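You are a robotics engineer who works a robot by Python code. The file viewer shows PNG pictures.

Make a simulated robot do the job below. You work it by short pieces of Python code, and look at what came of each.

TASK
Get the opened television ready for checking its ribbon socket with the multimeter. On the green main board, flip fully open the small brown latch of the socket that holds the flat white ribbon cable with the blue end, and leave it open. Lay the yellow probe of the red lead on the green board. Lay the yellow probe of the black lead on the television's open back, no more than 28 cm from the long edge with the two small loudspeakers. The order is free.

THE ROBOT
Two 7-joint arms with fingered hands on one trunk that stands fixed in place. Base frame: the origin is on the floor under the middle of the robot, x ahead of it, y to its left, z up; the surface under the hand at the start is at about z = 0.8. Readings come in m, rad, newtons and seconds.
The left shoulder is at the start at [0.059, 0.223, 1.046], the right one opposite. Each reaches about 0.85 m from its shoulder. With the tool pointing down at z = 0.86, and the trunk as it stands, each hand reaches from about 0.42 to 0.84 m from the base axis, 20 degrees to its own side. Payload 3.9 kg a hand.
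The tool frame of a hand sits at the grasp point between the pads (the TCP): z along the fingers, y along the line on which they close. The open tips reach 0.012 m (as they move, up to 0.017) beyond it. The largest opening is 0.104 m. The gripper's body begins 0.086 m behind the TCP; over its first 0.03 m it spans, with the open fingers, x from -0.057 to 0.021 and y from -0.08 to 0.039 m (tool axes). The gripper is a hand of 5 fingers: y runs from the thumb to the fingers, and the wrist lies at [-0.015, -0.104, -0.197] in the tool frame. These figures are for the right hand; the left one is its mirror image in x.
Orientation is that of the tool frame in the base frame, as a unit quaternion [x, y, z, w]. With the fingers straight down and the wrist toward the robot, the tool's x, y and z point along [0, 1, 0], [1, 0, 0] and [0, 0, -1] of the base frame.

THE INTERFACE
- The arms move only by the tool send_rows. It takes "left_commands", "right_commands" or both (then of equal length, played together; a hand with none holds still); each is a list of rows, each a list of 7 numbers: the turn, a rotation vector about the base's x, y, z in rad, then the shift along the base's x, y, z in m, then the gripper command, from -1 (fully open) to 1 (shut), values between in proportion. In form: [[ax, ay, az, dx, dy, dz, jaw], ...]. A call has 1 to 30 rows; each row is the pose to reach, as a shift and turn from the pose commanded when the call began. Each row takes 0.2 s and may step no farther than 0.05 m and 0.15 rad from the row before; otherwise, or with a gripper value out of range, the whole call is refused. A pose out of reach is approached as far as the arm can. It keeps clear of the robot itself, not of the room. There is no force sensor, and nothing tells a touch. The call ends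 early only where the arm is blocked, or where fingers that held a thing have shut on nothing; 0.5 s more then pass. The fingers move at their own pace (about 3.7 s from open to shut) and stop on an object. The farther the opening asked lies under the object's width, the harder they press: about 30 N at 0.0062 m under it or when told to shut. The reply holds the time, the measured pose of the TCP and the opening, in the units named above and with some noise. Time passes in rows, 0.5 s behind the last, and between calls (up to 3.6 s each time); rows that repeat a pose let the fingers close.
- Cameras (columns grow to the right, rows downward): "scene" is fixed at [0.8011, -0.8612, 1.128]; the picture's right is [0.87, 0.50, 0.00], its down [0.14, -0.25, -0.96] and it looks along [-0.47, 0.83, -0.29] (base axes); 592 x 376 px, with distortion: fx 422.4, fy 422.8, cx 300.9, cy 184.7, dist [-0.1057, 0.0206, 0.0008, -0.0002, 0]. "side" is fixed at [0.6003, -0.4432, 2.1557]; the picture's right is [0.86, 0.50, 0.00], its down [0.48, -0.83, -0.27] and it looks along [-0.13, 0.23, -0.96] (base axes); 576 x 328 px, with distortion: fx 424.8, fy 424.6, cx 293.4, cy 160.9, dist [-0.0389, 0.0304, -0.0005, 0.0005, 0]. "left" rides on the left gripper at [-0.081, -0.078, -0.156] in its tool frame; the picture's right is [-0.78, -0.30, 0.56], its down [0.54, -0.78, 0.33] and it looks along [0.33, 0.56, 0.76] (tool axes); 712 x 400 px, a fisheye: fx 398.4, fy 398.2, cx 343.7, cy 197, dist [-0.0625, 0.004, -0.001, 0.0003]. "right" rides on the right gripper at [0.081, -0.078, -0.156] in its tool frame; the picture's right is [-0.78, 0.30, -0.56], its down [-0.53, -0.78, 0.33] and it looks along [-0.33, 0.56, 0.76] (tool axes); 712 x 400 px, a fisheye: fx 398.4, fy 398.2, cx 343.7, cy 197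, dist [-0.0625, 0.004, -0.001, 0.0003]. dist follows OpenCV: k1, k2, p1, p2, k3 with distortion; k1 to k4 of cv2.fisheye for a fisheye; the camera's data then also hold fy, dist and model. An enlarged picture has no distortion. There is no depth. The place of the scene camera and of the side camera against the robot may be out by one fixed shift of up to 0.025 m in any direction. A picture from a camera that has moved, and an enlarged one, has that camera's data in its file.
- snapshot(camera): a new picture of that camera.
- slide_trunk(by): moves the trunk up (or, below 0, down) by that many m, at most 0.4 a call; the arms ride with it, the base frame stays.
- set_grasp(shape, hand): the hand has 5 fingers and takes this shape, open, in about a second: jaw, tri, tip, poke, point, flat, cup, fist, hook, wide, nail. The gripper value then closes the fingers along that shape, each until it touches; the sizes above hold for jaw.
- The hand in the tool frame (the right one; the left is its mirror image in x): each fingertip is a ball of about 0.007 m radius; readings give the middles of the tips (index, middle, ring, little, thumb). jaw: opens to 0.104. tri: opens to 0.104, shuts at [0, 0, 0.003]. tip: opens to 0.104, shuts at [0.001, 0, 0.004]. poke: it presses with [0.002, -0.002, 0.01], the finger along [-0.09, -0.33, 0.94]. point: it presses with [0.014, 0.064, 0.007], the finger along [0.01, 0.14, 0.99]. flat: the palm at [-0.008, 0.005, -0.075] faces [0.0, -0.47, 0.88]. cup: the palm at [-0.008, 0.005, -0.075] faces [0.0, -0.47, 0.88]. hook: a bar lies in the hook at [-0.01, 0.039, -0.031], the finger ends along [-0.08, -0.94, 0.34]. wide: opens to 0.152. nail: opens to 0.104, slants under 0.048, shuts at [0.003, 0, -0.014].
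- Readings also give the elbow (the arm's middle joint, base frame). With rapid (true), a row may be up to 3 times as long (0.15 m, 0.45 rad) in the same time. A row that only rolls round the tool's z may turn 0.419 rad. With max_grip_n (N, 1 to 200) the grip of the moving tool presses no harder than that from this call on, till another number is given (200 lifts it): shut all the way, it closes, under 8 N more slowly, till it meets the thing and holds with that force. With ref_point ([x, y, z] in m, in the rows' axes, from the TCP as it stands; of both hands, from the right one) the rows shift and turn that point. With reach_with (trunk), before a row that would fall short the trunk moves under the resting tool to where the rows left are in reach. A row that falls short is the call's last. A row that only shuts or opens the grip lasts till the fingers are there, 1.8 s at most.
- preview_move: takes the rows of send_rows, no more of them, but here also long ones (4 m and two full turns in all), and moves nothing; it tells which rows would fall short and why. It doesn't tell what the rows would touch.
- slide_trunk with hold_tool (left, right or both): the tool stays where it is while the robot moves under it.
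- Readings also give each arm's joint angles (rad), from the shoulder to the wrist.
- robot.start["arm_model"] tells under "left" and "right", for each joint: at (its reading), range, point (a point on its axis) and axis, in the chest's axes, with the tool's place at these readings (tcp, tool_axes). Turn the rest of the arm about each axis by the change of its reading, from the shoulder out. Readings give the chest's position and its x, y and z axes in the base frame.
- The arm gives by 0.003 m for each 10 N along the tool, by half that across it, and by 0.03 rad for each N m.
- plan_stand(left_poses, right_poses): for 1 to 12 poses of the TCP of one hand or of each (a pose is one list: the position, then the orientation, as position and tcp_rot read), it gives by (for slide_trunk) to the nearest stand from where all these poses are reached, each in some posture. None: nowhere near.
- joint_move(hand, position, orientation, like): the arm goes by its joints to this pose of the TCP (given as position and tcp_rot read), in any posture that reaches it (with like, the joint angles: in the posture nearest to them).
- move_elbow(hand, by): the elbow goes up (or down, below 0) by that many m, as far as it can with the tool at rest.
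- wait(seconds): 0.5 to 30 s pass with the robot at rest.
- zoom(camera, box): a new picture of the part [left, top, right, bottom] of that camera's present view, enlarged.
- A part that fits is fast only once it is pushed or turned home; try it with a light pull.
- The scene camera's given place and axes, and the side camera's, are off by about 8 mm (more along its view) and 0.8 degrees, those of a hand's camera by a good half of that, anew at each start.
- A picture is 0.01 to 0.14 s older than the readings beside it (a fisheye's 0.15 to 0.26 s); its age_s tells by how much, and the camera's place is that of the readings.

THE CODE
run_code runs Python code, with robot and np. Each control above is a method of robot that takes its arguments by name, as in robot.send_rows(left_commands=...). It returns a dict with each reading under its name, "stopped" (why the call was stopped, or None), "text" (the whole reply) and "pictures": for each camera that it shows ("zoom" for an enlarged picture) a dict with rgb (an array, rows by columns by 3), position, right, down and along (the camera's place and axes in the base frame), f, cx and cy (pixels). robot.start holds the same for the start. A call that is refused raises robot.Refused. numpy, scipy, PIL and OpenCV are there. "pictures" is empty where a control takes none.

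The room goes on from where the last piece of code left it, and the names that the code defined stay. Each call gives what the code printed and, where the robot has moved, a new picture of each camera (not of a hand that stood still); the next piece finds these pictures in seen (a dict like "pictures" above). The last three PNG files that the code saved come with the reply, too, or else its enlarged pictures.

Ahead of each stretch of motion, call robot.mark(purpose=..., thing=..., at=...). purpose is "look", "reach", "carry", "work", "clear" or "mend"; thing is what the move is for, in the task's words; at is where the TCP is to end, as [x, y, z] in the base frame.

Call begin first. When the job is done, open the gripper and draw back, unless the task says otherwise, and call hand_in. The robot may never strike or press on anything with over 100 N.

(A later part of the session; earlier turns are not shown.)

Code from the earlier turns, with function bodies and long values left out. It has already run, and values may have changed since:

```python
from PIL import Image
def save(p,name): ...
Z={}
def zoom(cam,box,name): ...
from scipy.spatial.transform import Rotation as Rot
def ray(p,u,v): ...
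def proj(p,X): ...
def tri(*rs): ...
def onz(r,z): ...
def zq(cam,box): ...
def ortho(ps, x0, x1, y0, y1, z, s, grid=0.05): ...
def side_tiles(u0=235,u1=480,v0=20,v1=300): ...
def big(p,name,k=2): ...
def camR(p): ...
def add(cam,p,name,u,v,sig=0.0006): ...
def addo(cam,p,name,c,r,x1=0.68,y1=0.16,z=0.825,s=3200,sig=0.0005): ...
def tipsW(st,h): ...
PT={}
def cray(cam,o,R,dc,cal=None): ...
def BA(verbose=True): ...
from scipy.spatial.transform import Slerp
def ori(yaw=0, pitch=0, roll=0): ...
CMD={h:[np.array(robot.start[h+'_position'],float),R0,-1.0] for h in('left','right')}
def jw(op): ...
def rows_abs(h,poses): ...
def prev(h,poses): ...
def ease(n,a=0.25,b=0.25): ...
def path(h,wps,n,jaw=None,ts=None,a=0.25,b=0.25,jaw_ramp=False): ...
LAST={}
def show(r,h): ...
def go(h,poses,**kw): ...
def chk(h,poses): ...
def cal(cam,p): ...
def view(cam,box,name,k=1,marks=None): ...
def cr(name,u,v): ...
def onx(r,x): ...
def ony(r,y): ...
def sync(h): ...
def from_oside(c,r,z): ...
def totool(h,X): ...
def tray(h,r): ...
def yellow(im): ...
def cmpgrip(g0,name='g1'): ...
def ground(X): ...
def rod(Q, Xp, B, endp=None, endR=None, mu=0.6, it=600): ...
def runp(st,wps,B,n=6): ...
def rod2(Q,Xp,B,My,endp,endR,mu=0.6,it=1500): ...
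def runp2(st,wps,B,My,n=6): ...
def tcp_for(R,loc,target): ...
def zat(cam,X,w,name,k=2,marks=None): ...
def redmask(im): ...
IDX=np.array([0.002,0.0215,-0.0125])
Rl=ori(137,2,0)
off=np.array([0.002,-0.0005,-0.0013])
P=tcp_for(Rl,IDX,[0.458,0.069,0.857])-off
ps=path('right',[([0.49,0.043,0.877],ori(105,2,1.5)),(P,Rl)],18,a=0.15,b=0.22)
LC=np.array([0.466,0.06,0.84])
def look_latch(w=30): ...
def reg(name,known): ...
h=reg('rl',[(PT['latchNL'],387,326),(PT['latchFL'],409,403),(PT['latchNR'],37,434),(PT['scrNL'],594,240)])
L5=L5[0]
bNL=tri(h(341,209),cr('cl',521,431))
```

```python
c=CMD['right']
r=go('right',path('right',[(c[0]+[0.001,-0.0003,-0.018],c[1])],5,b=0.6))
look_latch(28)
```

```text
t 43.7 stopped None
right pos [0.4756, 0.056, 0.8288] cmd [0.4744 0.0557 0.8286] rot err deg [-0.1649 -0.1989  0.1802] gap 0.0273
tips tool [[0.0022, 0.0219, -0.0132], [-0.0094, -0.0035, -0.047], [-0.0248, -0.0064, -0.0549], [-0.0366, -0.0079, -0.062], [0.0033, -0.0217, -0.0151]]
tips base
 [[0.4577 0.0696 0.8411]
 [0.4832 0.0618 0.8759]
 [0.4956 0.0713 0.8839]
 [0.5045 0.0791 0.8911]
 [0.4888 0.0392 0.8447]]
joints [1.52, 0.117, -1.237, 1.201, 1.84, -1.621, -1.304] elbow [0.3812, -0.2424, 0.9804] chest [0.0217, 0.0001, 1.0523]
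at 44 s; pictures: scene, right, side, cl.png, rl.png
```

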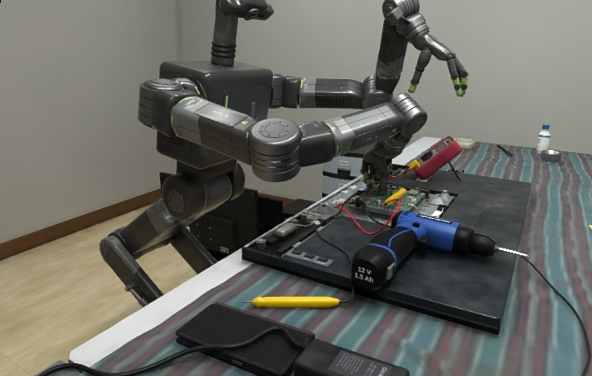

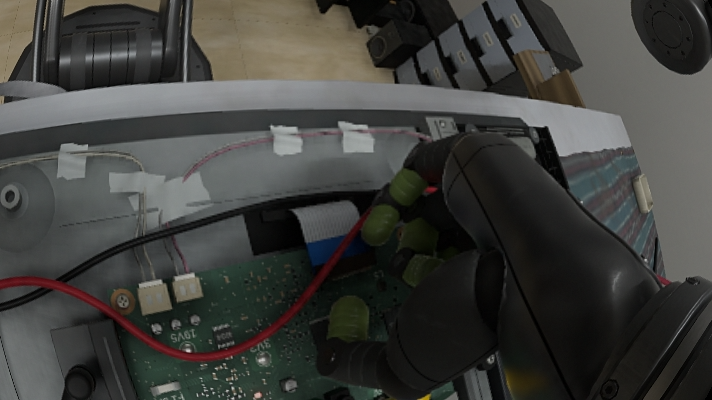

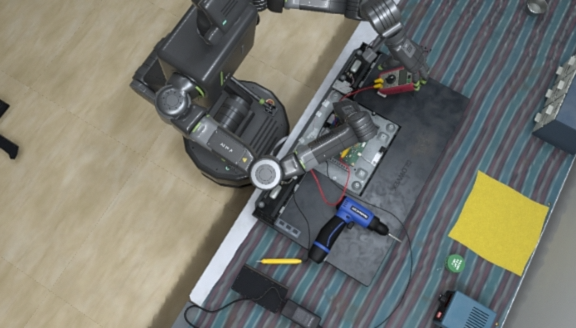

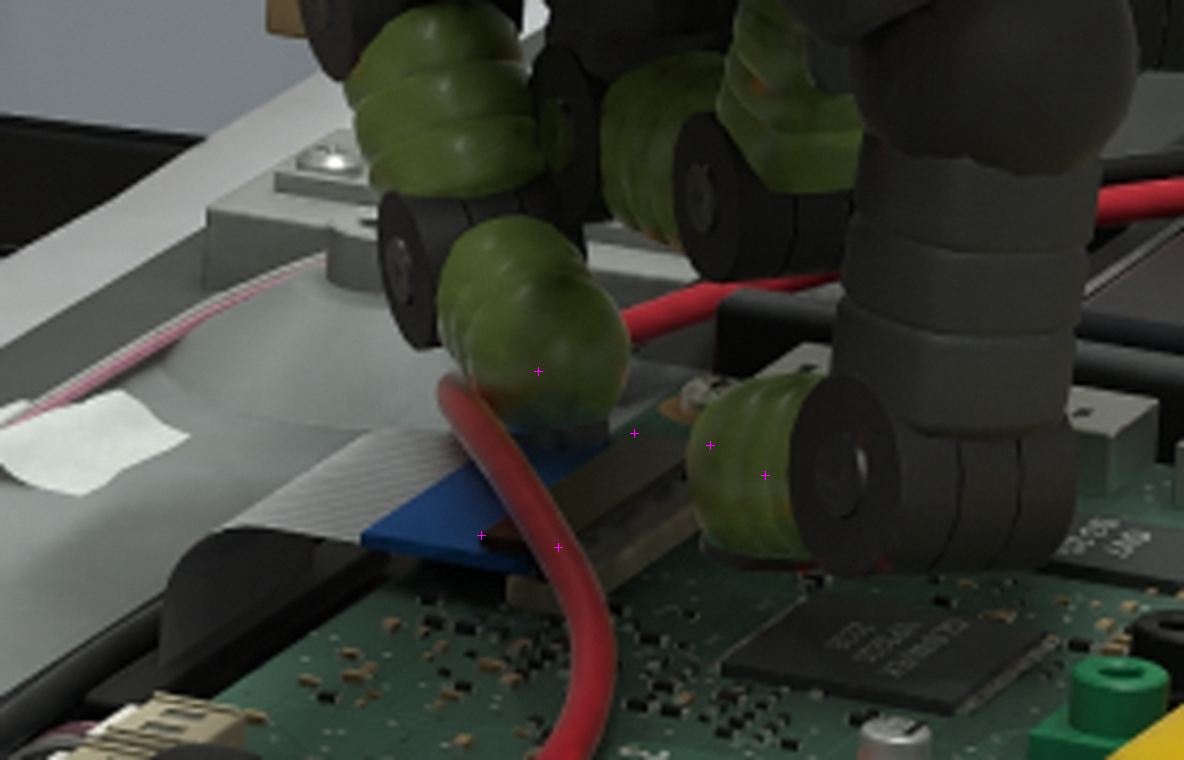

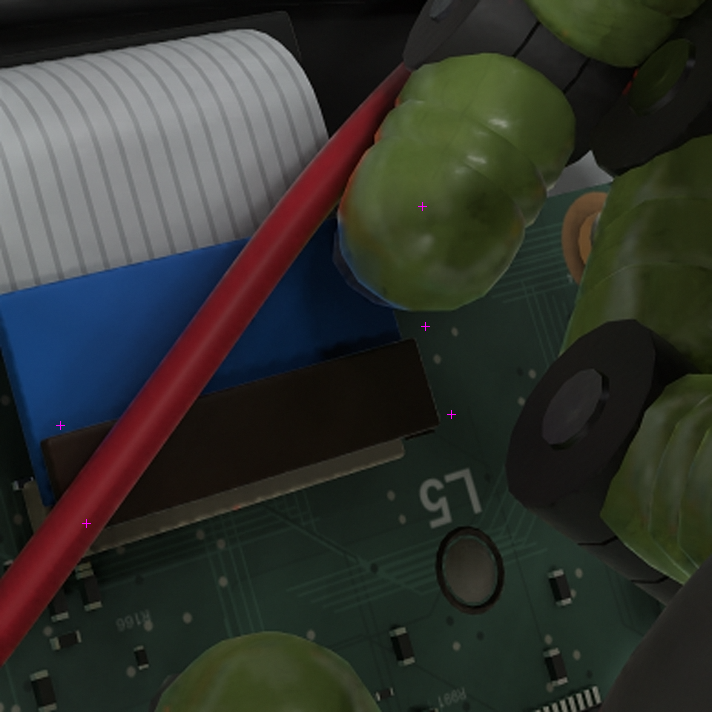

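```python
def bright(name,box,k,g=0.6,out=None):
    im=Image.fromarray(Z[name]['rgb']).crop(box);im=im.resize((im.width*k,im.height*k),Image.BICUBIC)
    Image.fromarray((255*(np.asarray(im)/255.)**g).astype(np.uint8)).save((out or name+'_b')+'.png')
h=reg('rl',[(PT['latchNL'],415,340),(PT['latchFL'],439,422),(PT['latchNR'],42,439),(L5,469,570)])
print('index',tri(h(432,214),cr('cl',548,355)))
print('nail rim',onz(h(385,306),0.8362),onz(h(355,290),0.8362))
zat('scene',[0.463,0.064,0.84],16,'cl',2);bright('cl',(250,150,950,600),2)
```

```text
shift [-0.0006  0.0017 -0.0002]
index (array([0.4579, 0.071 , 0.8422]), [1.417057867330142e-05, 1.4170578673416361e-05])
nail rim [0.4634 0.0688 0.8362] [0.4616 0.0665 0.8362]
at 44 s; pictures: cl.png, cl_b.png
```

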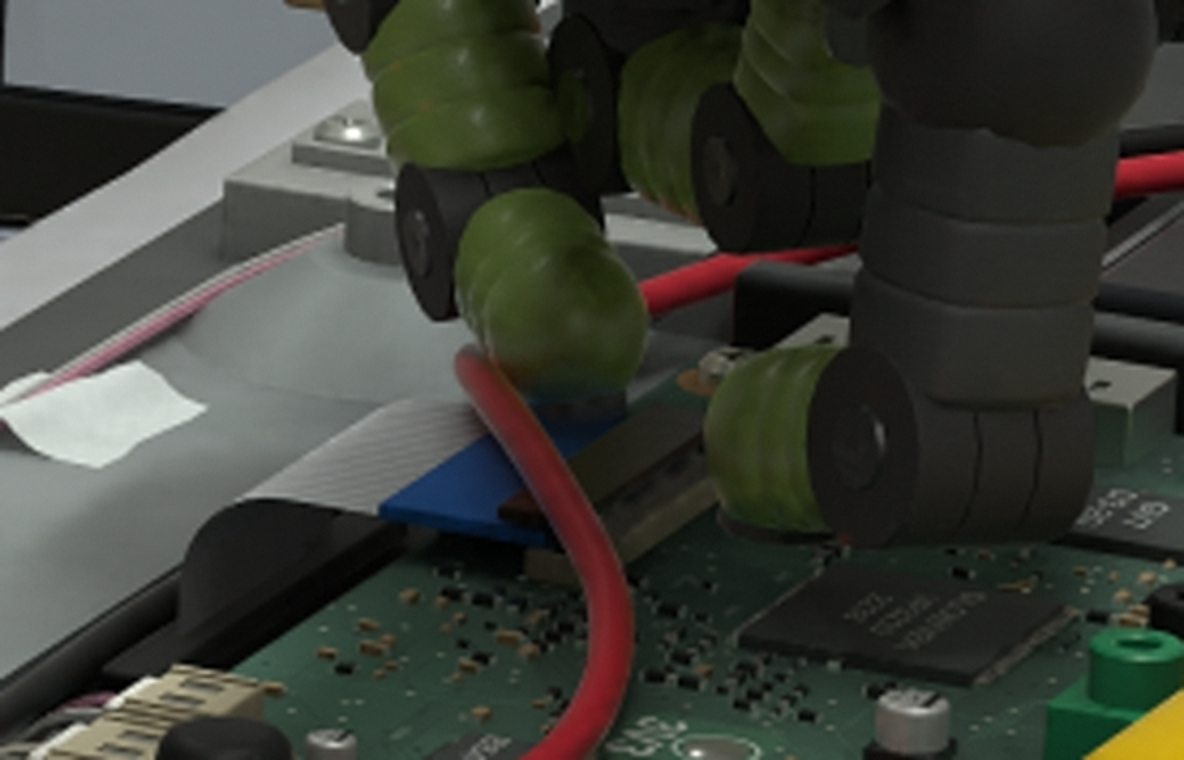

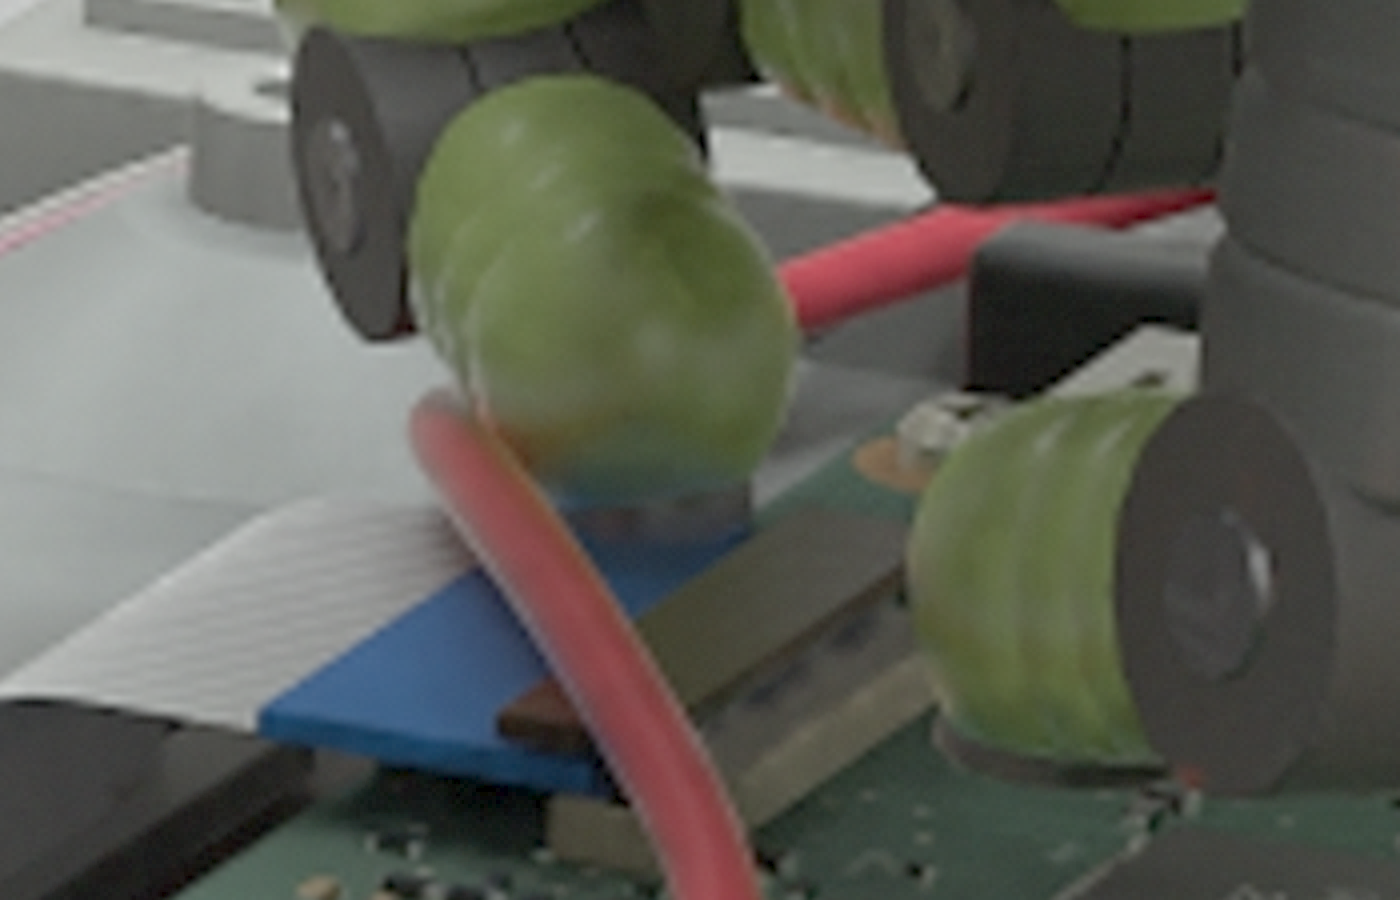

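```python
c=CMD['right'];PL0=c[0].copy()
robot.mark(purpose='work',thing='small brown latch of the ribbon socket',at=[float(x) for x in PL0+[0.014,-0.004,0.004]])
r=go('right',[(PL0+d,c[1],c[2]) for d in ([0.0012,-0.0012,-0.0005],[0.0026,-0.0026,-0.0006],[0.0036,-0.0035,-0.0006])])
look_latch(28);bright('cl',(250,200,950,650),2)
```

```text
t 44.6 stopped None
right pos [0.4765, 0.0542, 0.8277] cmd [0.478  0.0522 0.828 ] rot err deg [ 0.048  -0.1085  0.031 ] gap 0.0285
tips tool [[0.0019, 0.0229, -0.0131], [-0.0094, -0.0035, -0.047], [-0.0248, -0.0064, -0.0549], [-0.0366, -0.0079, -0.062], [0.0021, -0.0215, -0.0151]]
tips base
 [[0.4581 0.0687 0.84  ]
 [0.4842 0.0598 0.8748]
 [0.4966 0.0692 0.8828]
 [0.5055 0.077  0.89  ]
 [0.4904 0.0384 0.8436]]
joints [1.518, 0.12, -1.236, 1.196, 1.841, -1.625, -1.312] elbow [0.3794, -0.2419, 0.9779] chest [0.0228, 0.0017, 1.0529]
at 45 s; pictures: scene, side, cl.png, rl.png, cl_b.png
```

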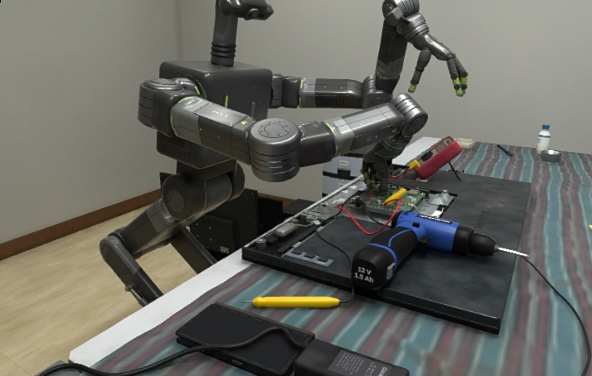

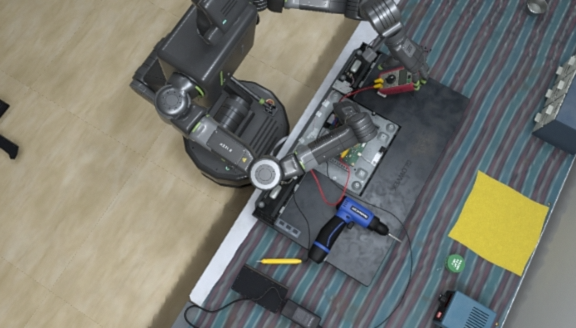

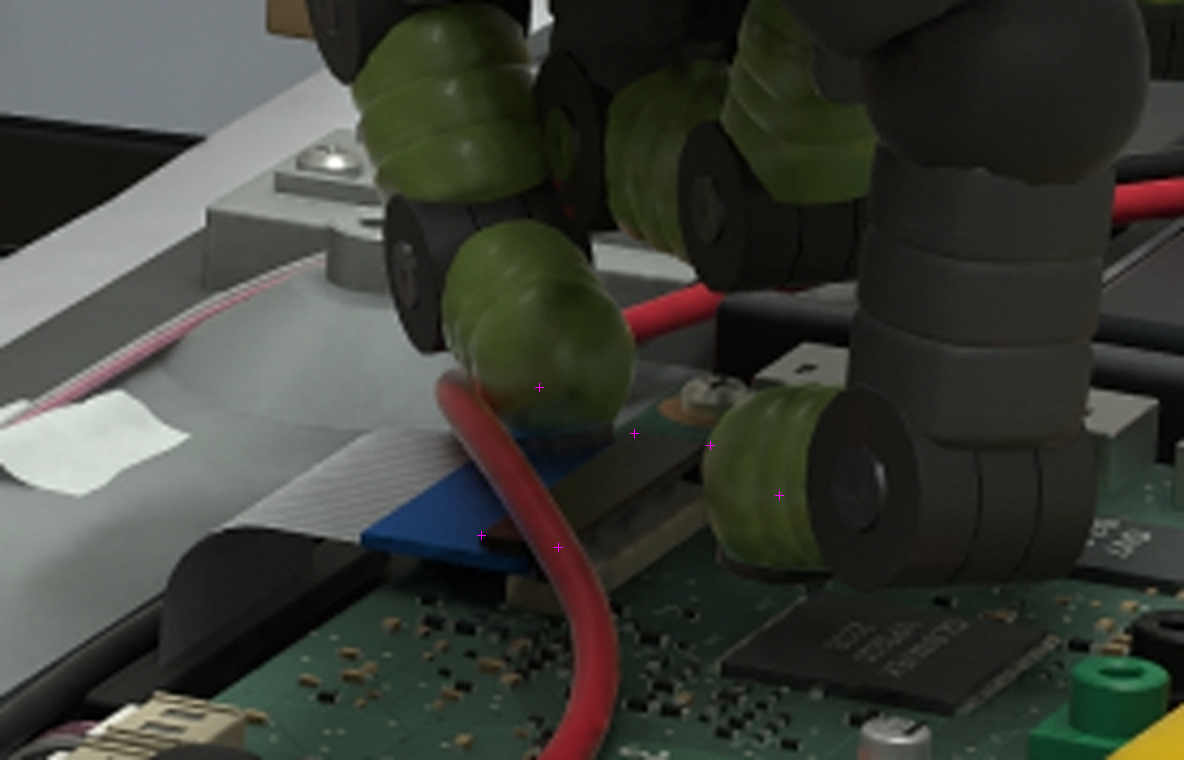

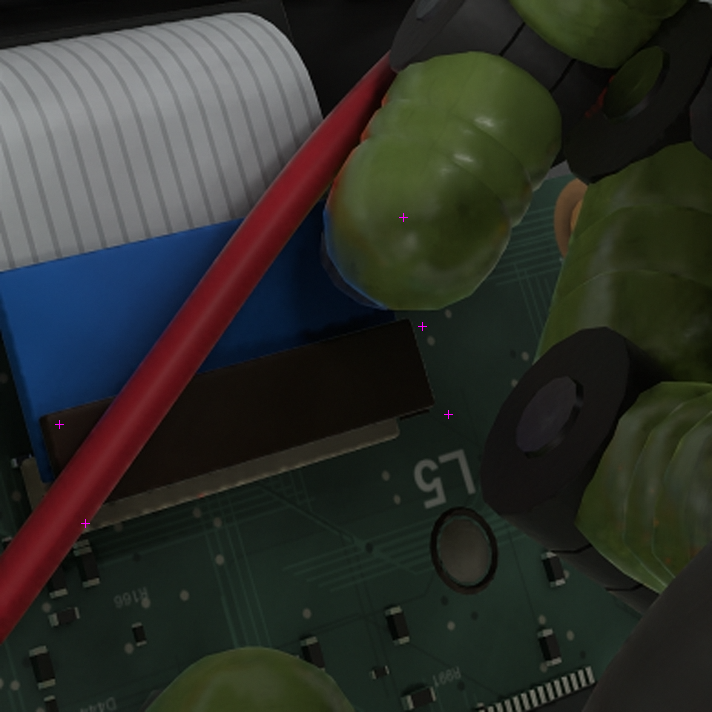

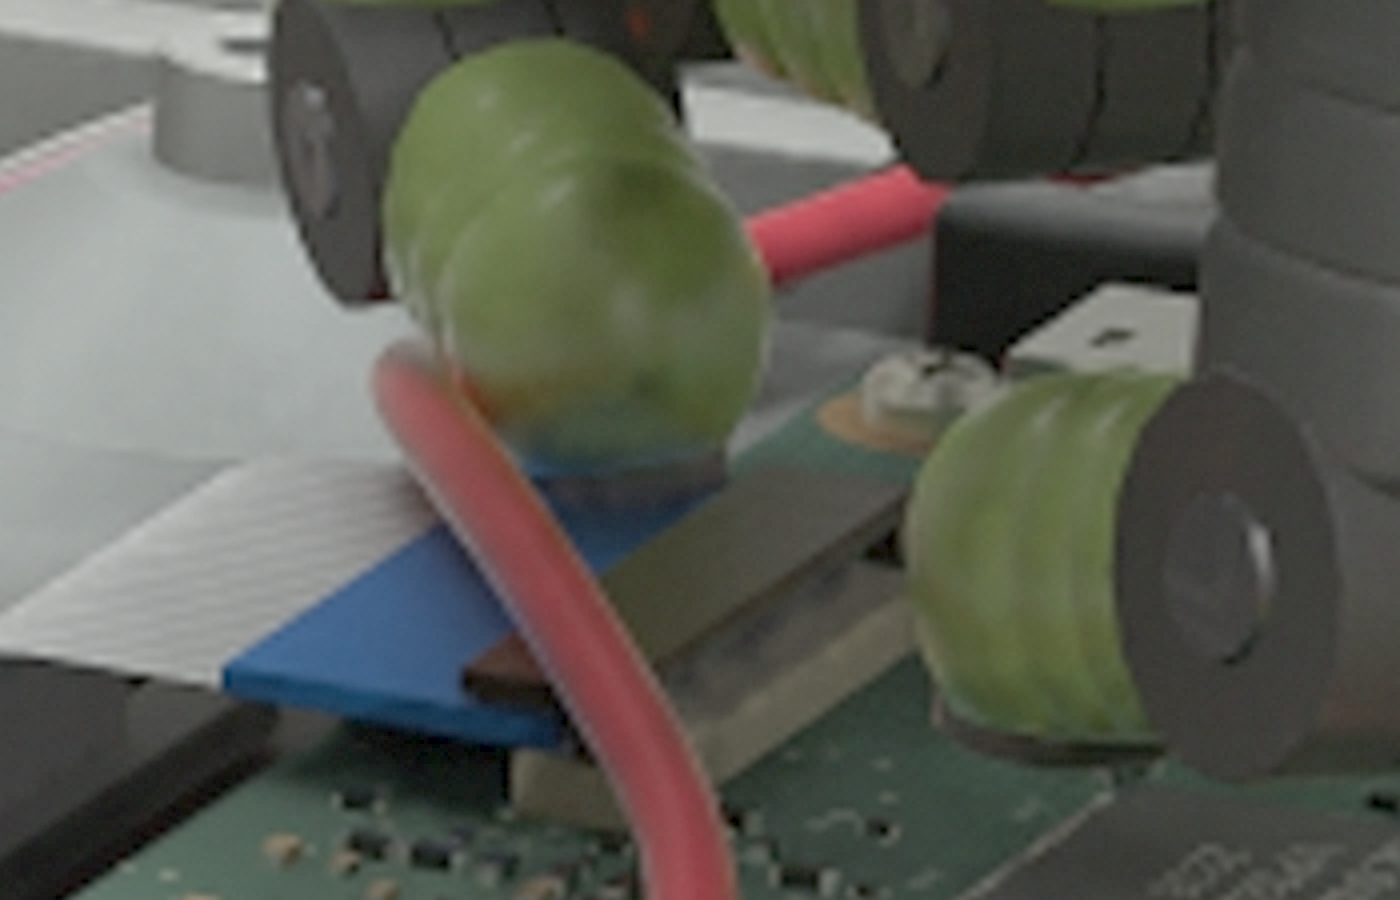

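```python
h=reg('rl',[(PT['latchNL'],410,321),(PT['latchFL'],434,403),(PT['latchNR'],40,417),(L5,464,550)])
print('index',tri(h(422,214),cr('cl',552,360)))
c=CMD['right']
r=go('right',[(PL0+d,c[1],c[2]) for d in ([0.0036,-0.0037,0.0006],[0.0038,-0.0039,0.0018],[0.0042,-0.0042,0.003])])
look_latch(28);bright('cl',(250,200,950,650),2)
```

```text
shift [ 0.0008  0.0013 -0.0001]
index (array([0.4591, 0.0696, 0.8423]), [0.00021637109072719757, 0.00021637109072727566])
t 45.4 stopped None
right pos [0.4775, 0.0528, 0.8307] cmd [0.4786 0.0515 0.8316] rot err deg [-0.257   0.0131  0.2816] gap 0.0292
tips tool [[0.0028, 0.0229, -0.0129], [-0.0094, -0.0035, -0.047], [-0.0248, -0.0064, -0.0549], [-0.0366, -0.0079, -0.062], [0.0021, -0.0215, -0.0151]]
tips base
 [[0.4585 0.0666 0.8427]
 [0.4853 0.0587 0.8778]
 [0.4976 0.0682 0.8857]
 [0.5066 0.0761 0.8928]
 [0.4915 0.0371 0.8466]]
joints [1.522, 0.122, -1.234, 1.194, 1.841, -1.632, -1.314] elbow [0.3822, -0.2444, 0.9807] chest [0.023, 0.0015, 1.0528]
at 45 s; pictures: scene, side, cl.png, rl.png, cl_b.png
```

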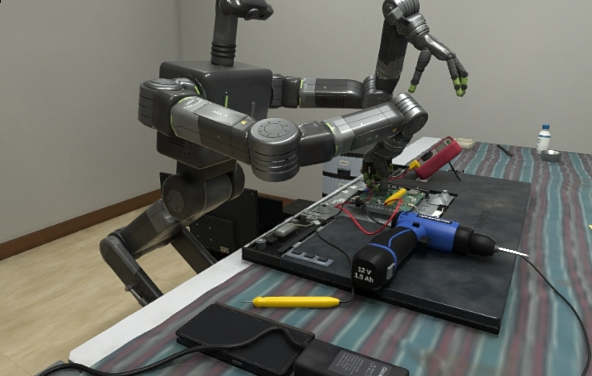

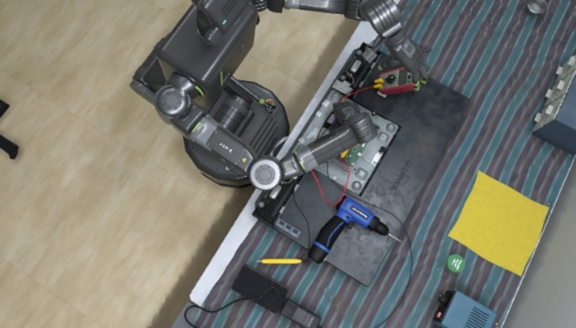

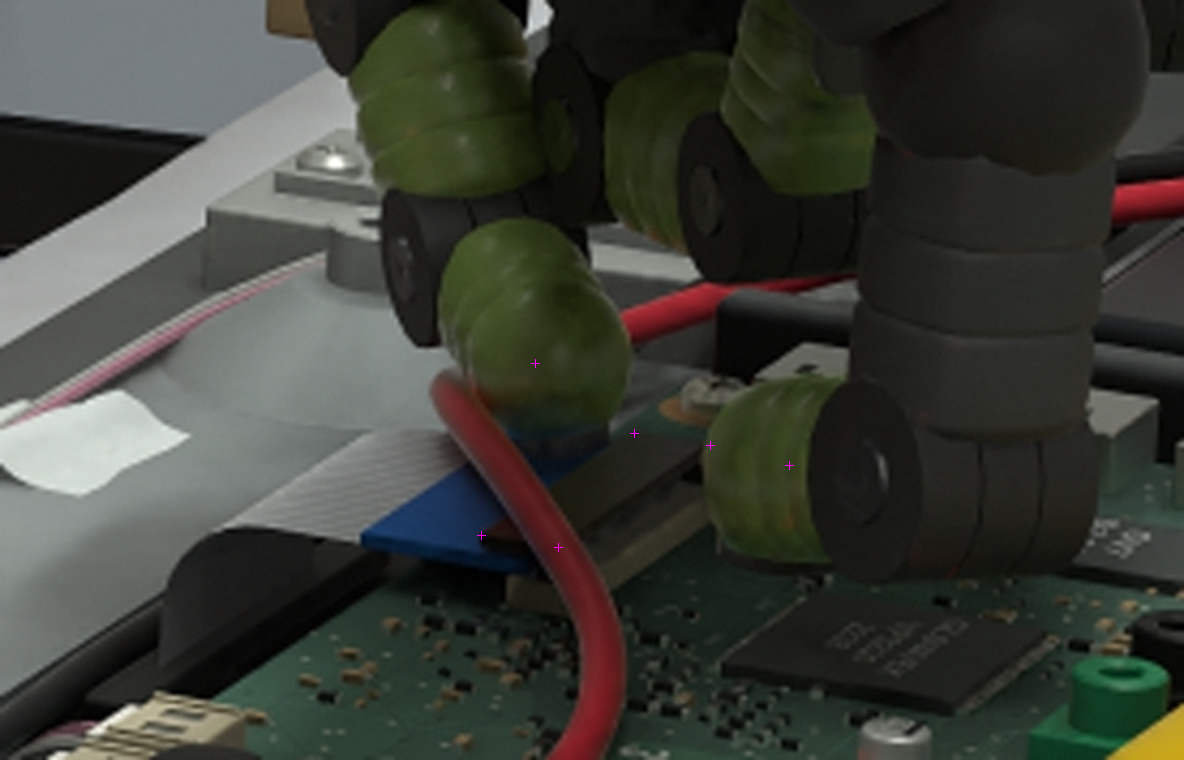

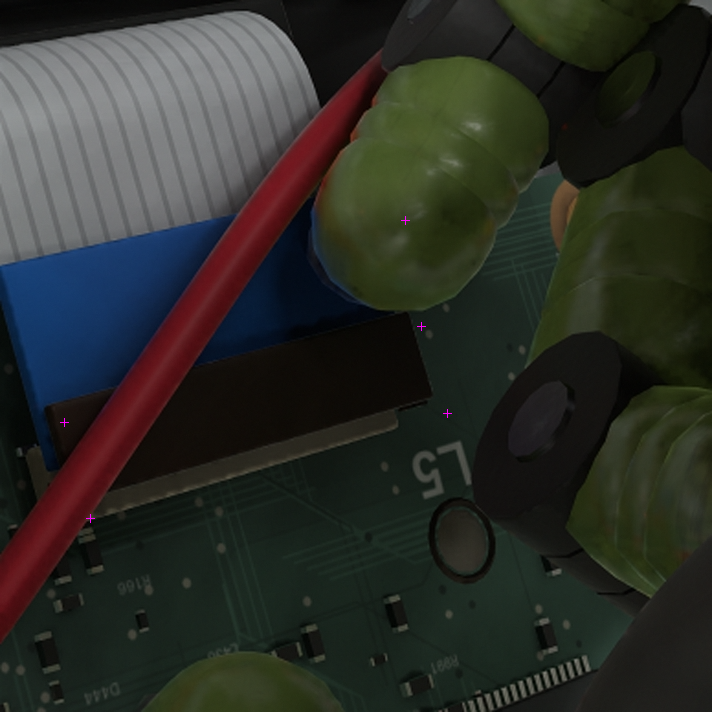

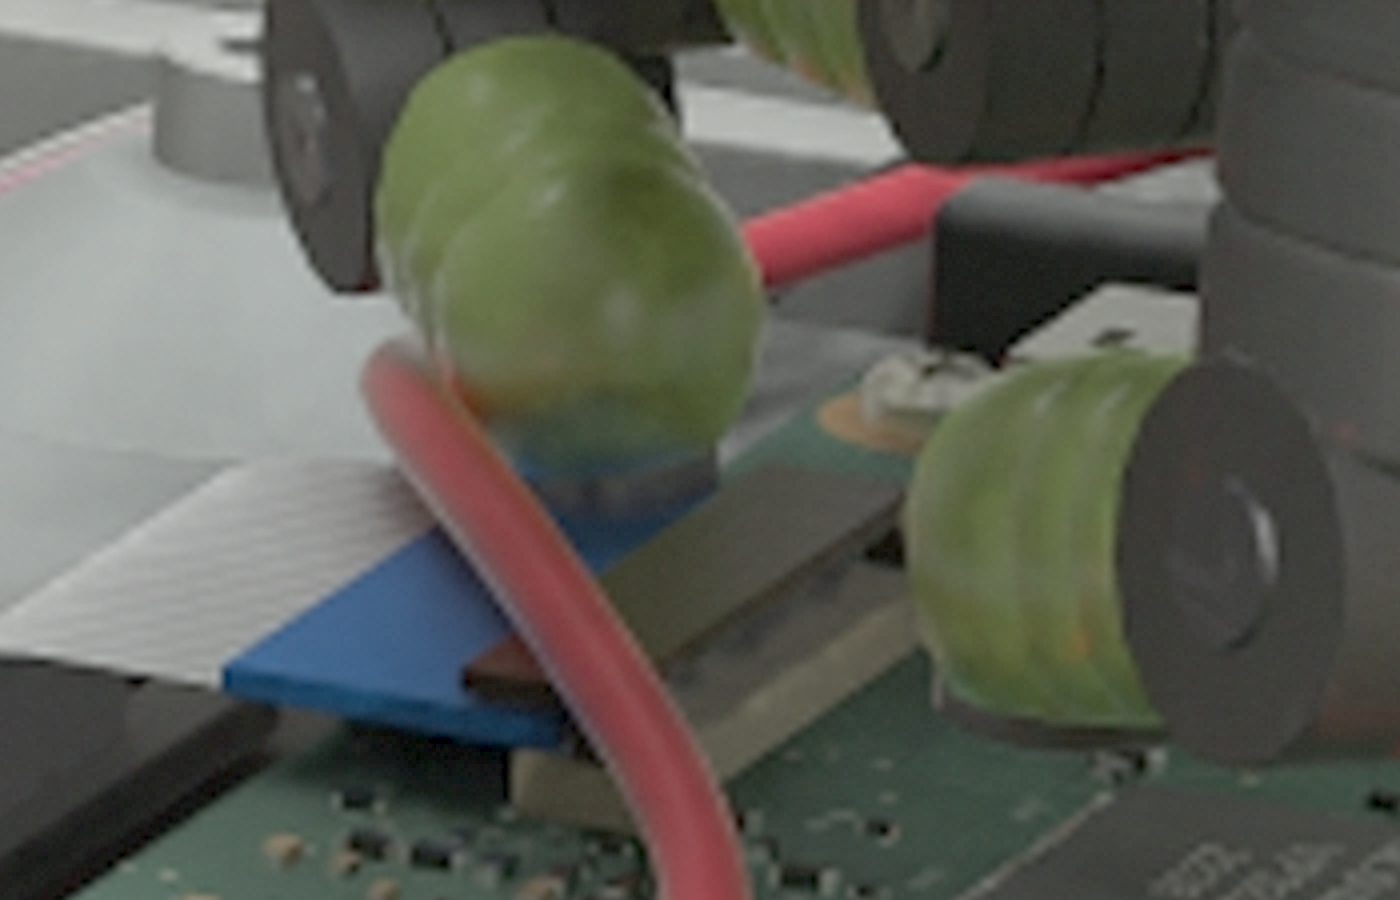

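```python
h=reg('rl',[(PT['latchNL'],407,313),(PT['latchFL'],432,394),(PT['latchNR'],45,406),(L5,462,540)])
print('index',tri(h(407,218),cr('cl',548,360)))
c=CMD['right']
r=go('right',[(PL0+d,c[1],c[2]) for d in ([0.0042,-0.0042,0.004],[0.0043,-0.0042,0.005])])
look_latch(28);bright('cl',(250,200,950,650),2)
```

```text
shift [ 0.0014  0.0013 -0.0003]
index (array([0.4595, 0.0675, 0.843 ]), [0.0002740888656880291, 0.0002740888656880663])
t 46.3 stopped None
right pos [0.4815, 0.0519, 0.8335] cmd [0.4787 0.0515 0.8336] rot err deg [-0.1165 -0.3049  0.0313] gap 0.0266
tips tool [[0.0014, 0.0212, -0.0143], [-0.0094, -0.0035, -0.047], [-0.0248, -0.0064, -0.0549], [-0.0366, -0.0079, -0.062], [0.0021, -0.0215, -0.0151]]
tips base
 [[0.4646 0.0657 0.8469]
 [0.489  0.0576 0.8806]
 [0.5014 0.0671 0.8887]
 [0.5103 0.0749 0.8958]
 [0.4953 0.0361 0.8494]]
joints [1.527, 0.122, -1.23, 1.194, 1.841, -1.635, -1.312] elbow [0.3813, -0.2445, 0.9814] chest [0.0214, 0.0008, 1.0523]
at 46 s; pictures: scene, side, cl.png, rl.png, cl_b.png
```

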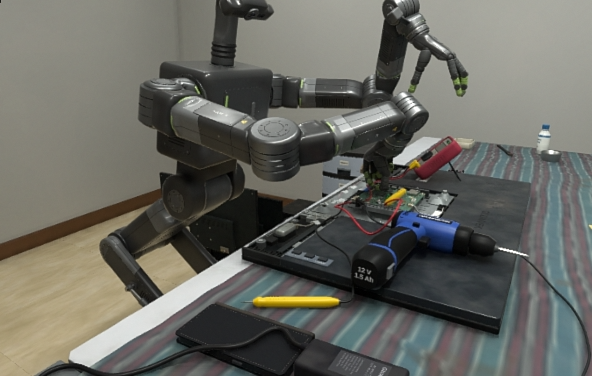

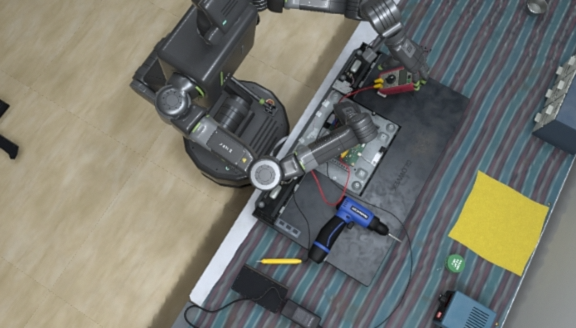

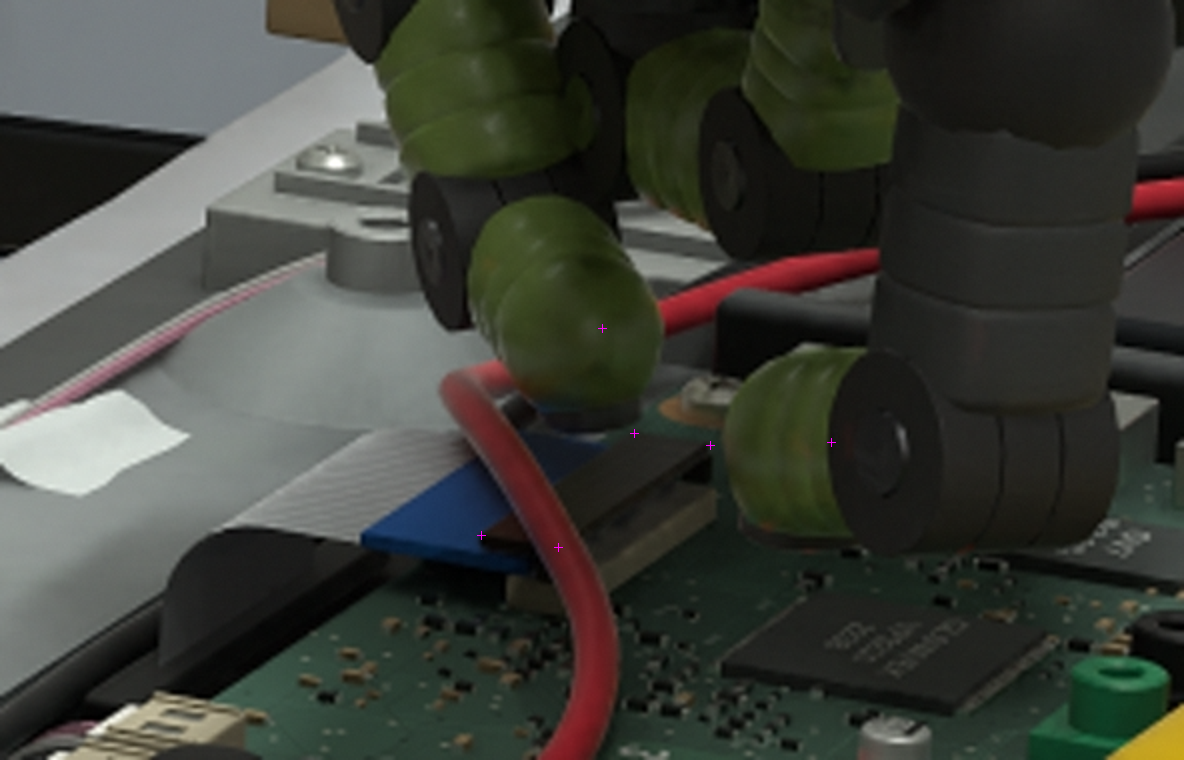

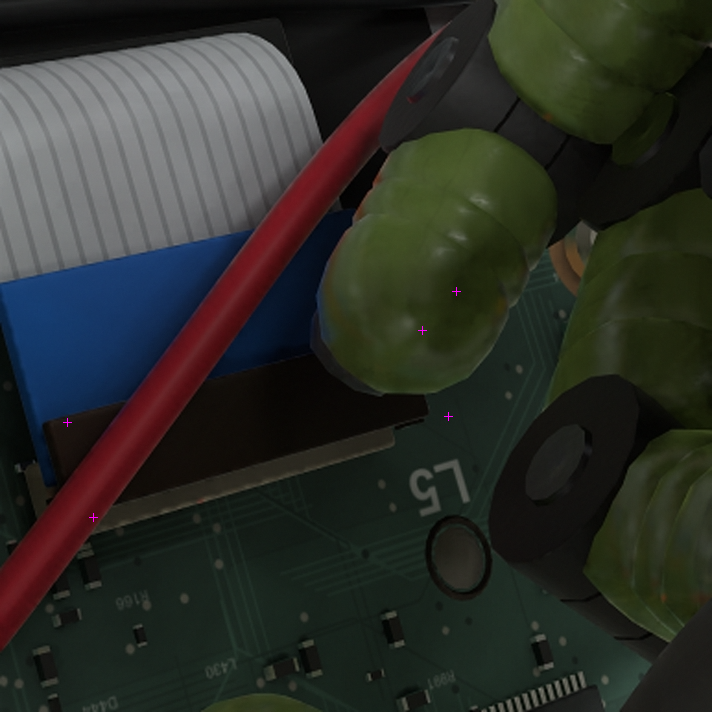

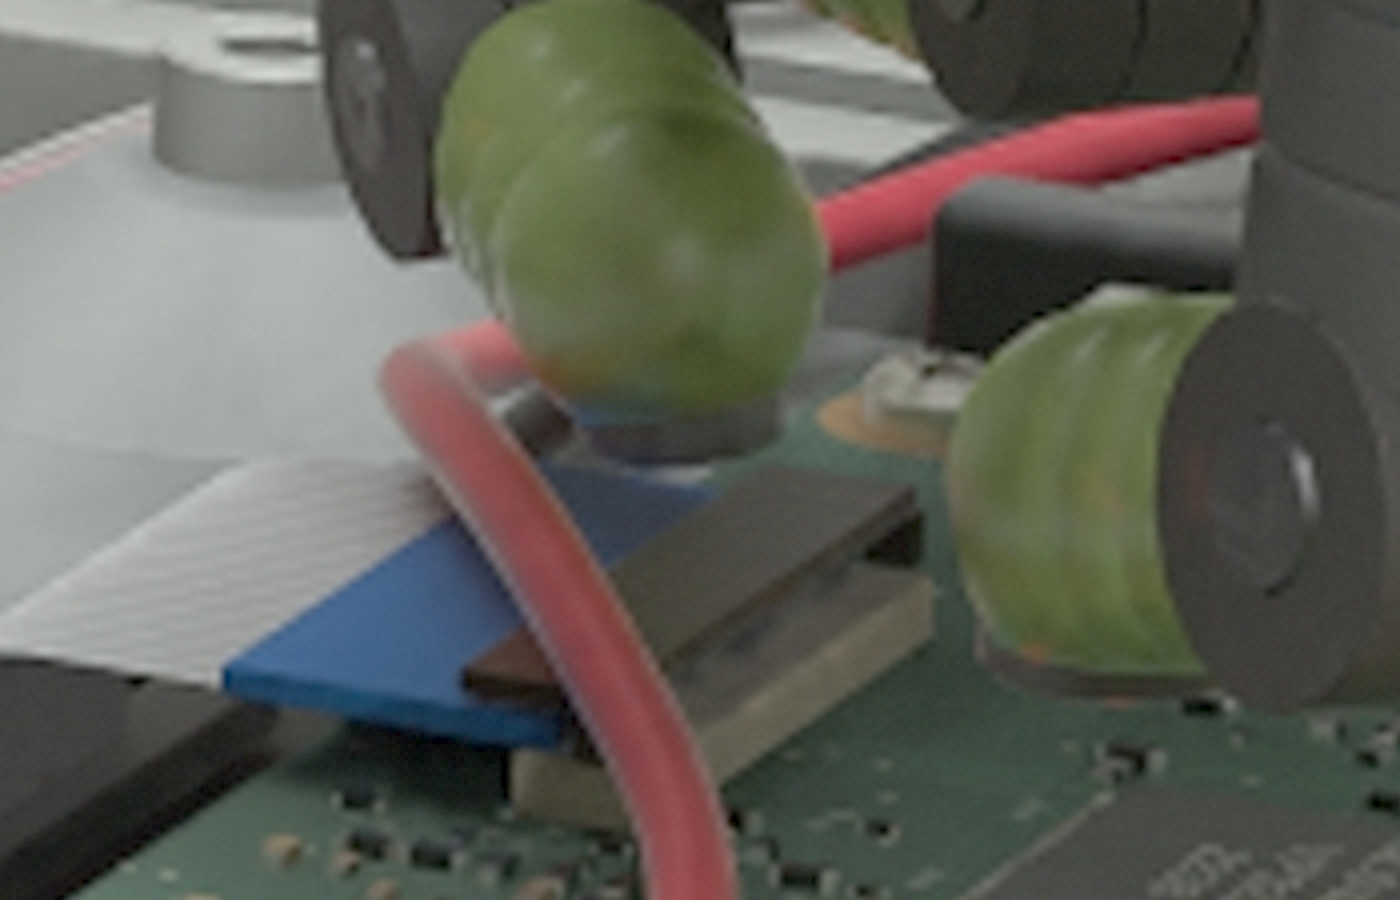

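```python
h=reg('rl',[(PT['latchFL'],428,412),(PT['latchNR'],44,423),(L5,458,557)])
idx_now=tri(h(418,299),cr('cl',582,334))[0];print('index',idx_now)
c=CMD['right'];OFF=idx_now-(c[0]+c[1].apply([0.002,0.0215,-0.0132]));print('OFF',OFF)
IDO=np.array([0.0005,0.057,0.0026]);Rl=ori(135,15,0)
P=tcp_for(Rl,IDO,[0.465,0.080,0.847])-OFF;print(P,c[0])
robot.mark(purpose='mend',thing='small brown latch of the ribbon socket',at=[float(x) for x in P+[0,0,-0.009]])
n=15;ps=[];sl=Slerp([0,1],Rot.concatenate([c[1],Rl]))
for i in range(1,n+1):
    s=np.clip((i-1)/(n-2),0,1);op=0.028+(0.104-0.028)*s
    Rr=sl(min(1,s*1.3));loc=np.array([0.001,0.0215+(0.057-0.0215)*s,0.0026])
    tgt=idx_now+(np.array([0.465,0.080,0.847])-idx_now)*s+[0,0,0.008*np.sin(np.pi*min(1,(i+1)/(n+1)))-0.016*max(0,1-i/2.5)]
    ps.append((tcp_for(Rr,loc,tgt)-OFF,Rr,jw(op)))
for p in ps: print(p[0],round(p[2],2))
chk('right',ps);print(robot.preview_move(right_commands=rows_abs('right',ps))['text'])
```

```text
shift [0.0004 0.0016 0.0004]
index [0.4643 0.0632 0.8472]
OFF [ 0.003  -0.0018  0.0012]
[0.5008 0.0437 0.8631] [0.4787 0.0515 0.8336]
[0.4776 0.0512 0.8428] 0.46
[0.4795 0.0506 0.8512] 0.35
[0.4814 0.05   0.8564] 0.24
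[0.4833 0.0494 0.8582] 0.12
[0.4852 0.0489 0.86  ] 0.01
[0.487  0.0483 0.8615] -0.1
[0.4887 0.0478 0.8629] -0.21
[0.4905 0.0472 0.8641] -0.33
[0.4921 0.0467 0.8651] -0.44
[0.4938 0.0462 0.866 ] -0.55
[0.4954 0.0458 0.8666] -0.66
[0.4973 0.0452 0.8661] -0.78
[0.4992 0.0446 0.8654] -0.89
[0.5011 0.044  0.8646] -1.0
[0.5011 0.044  0.8631] -1.0
max step 0.009322051564392116 0.022955082608613116
every row is in reach
right fingertips at the last pose, as now bent (base frame): [[0.484, 0.059, 0.87], [0.503, 0.056, 0.909], [0.515, 0.067, 0.917], [0.522, 0.076, 0.924], [0.513, 0.03, 0.883]]
at 46 s; pictures: scene, side
```

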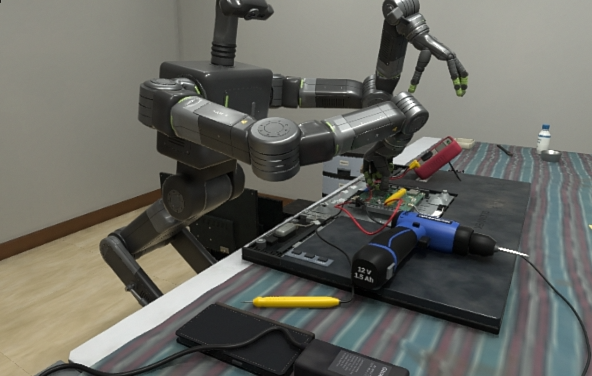

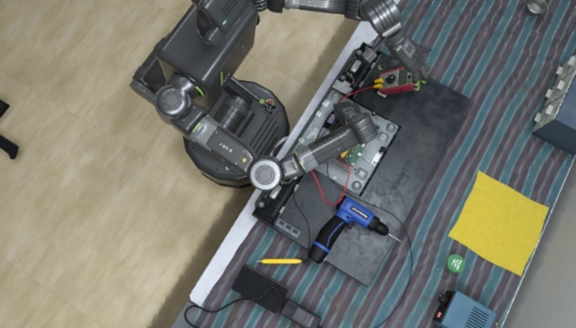

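```python
r=go('right',ps)
LC=np.array([0.467,0.063,0.84])
look_latch(28);bright('cl',(250,150,950,650),2)
```

```text
t 49.7 stopped None
right pos [0.5023, 0.0432, 0.8612] cmd [0.5011 0.044  0.8631] rot err deg [ 0.1596 -0.2089 -0.1174] gap 0.0987
tips tool [[0.0002, 0.056, 0.0031], [-0.0094, -0.0035, -0.047], [-0.0248, -0.0064, -0.0549], [-0.0366, -0.0079, -0.062], [-0.0002, -0.0599, 0.0008]]
tips base
 [[0.4646 0.0809 0.8437]
 [0.5026 0.0559 0.9075]
 [0.514  0.0662 0.916 ]
 [0.5221 0.0748 0.9233]
 [0.5434 0.0022 0.876 ]]
joints [1.641, 0.087, -1.276, 1.199, 1.731, -1.67, -1.222] elbow [0.3872, -0.2307, 1.0188] chest [0.0215, 0.0009, 1.0523]
at 50 s; pictures: scene, right, side, cl.png, rl.png, cl_b.png
```

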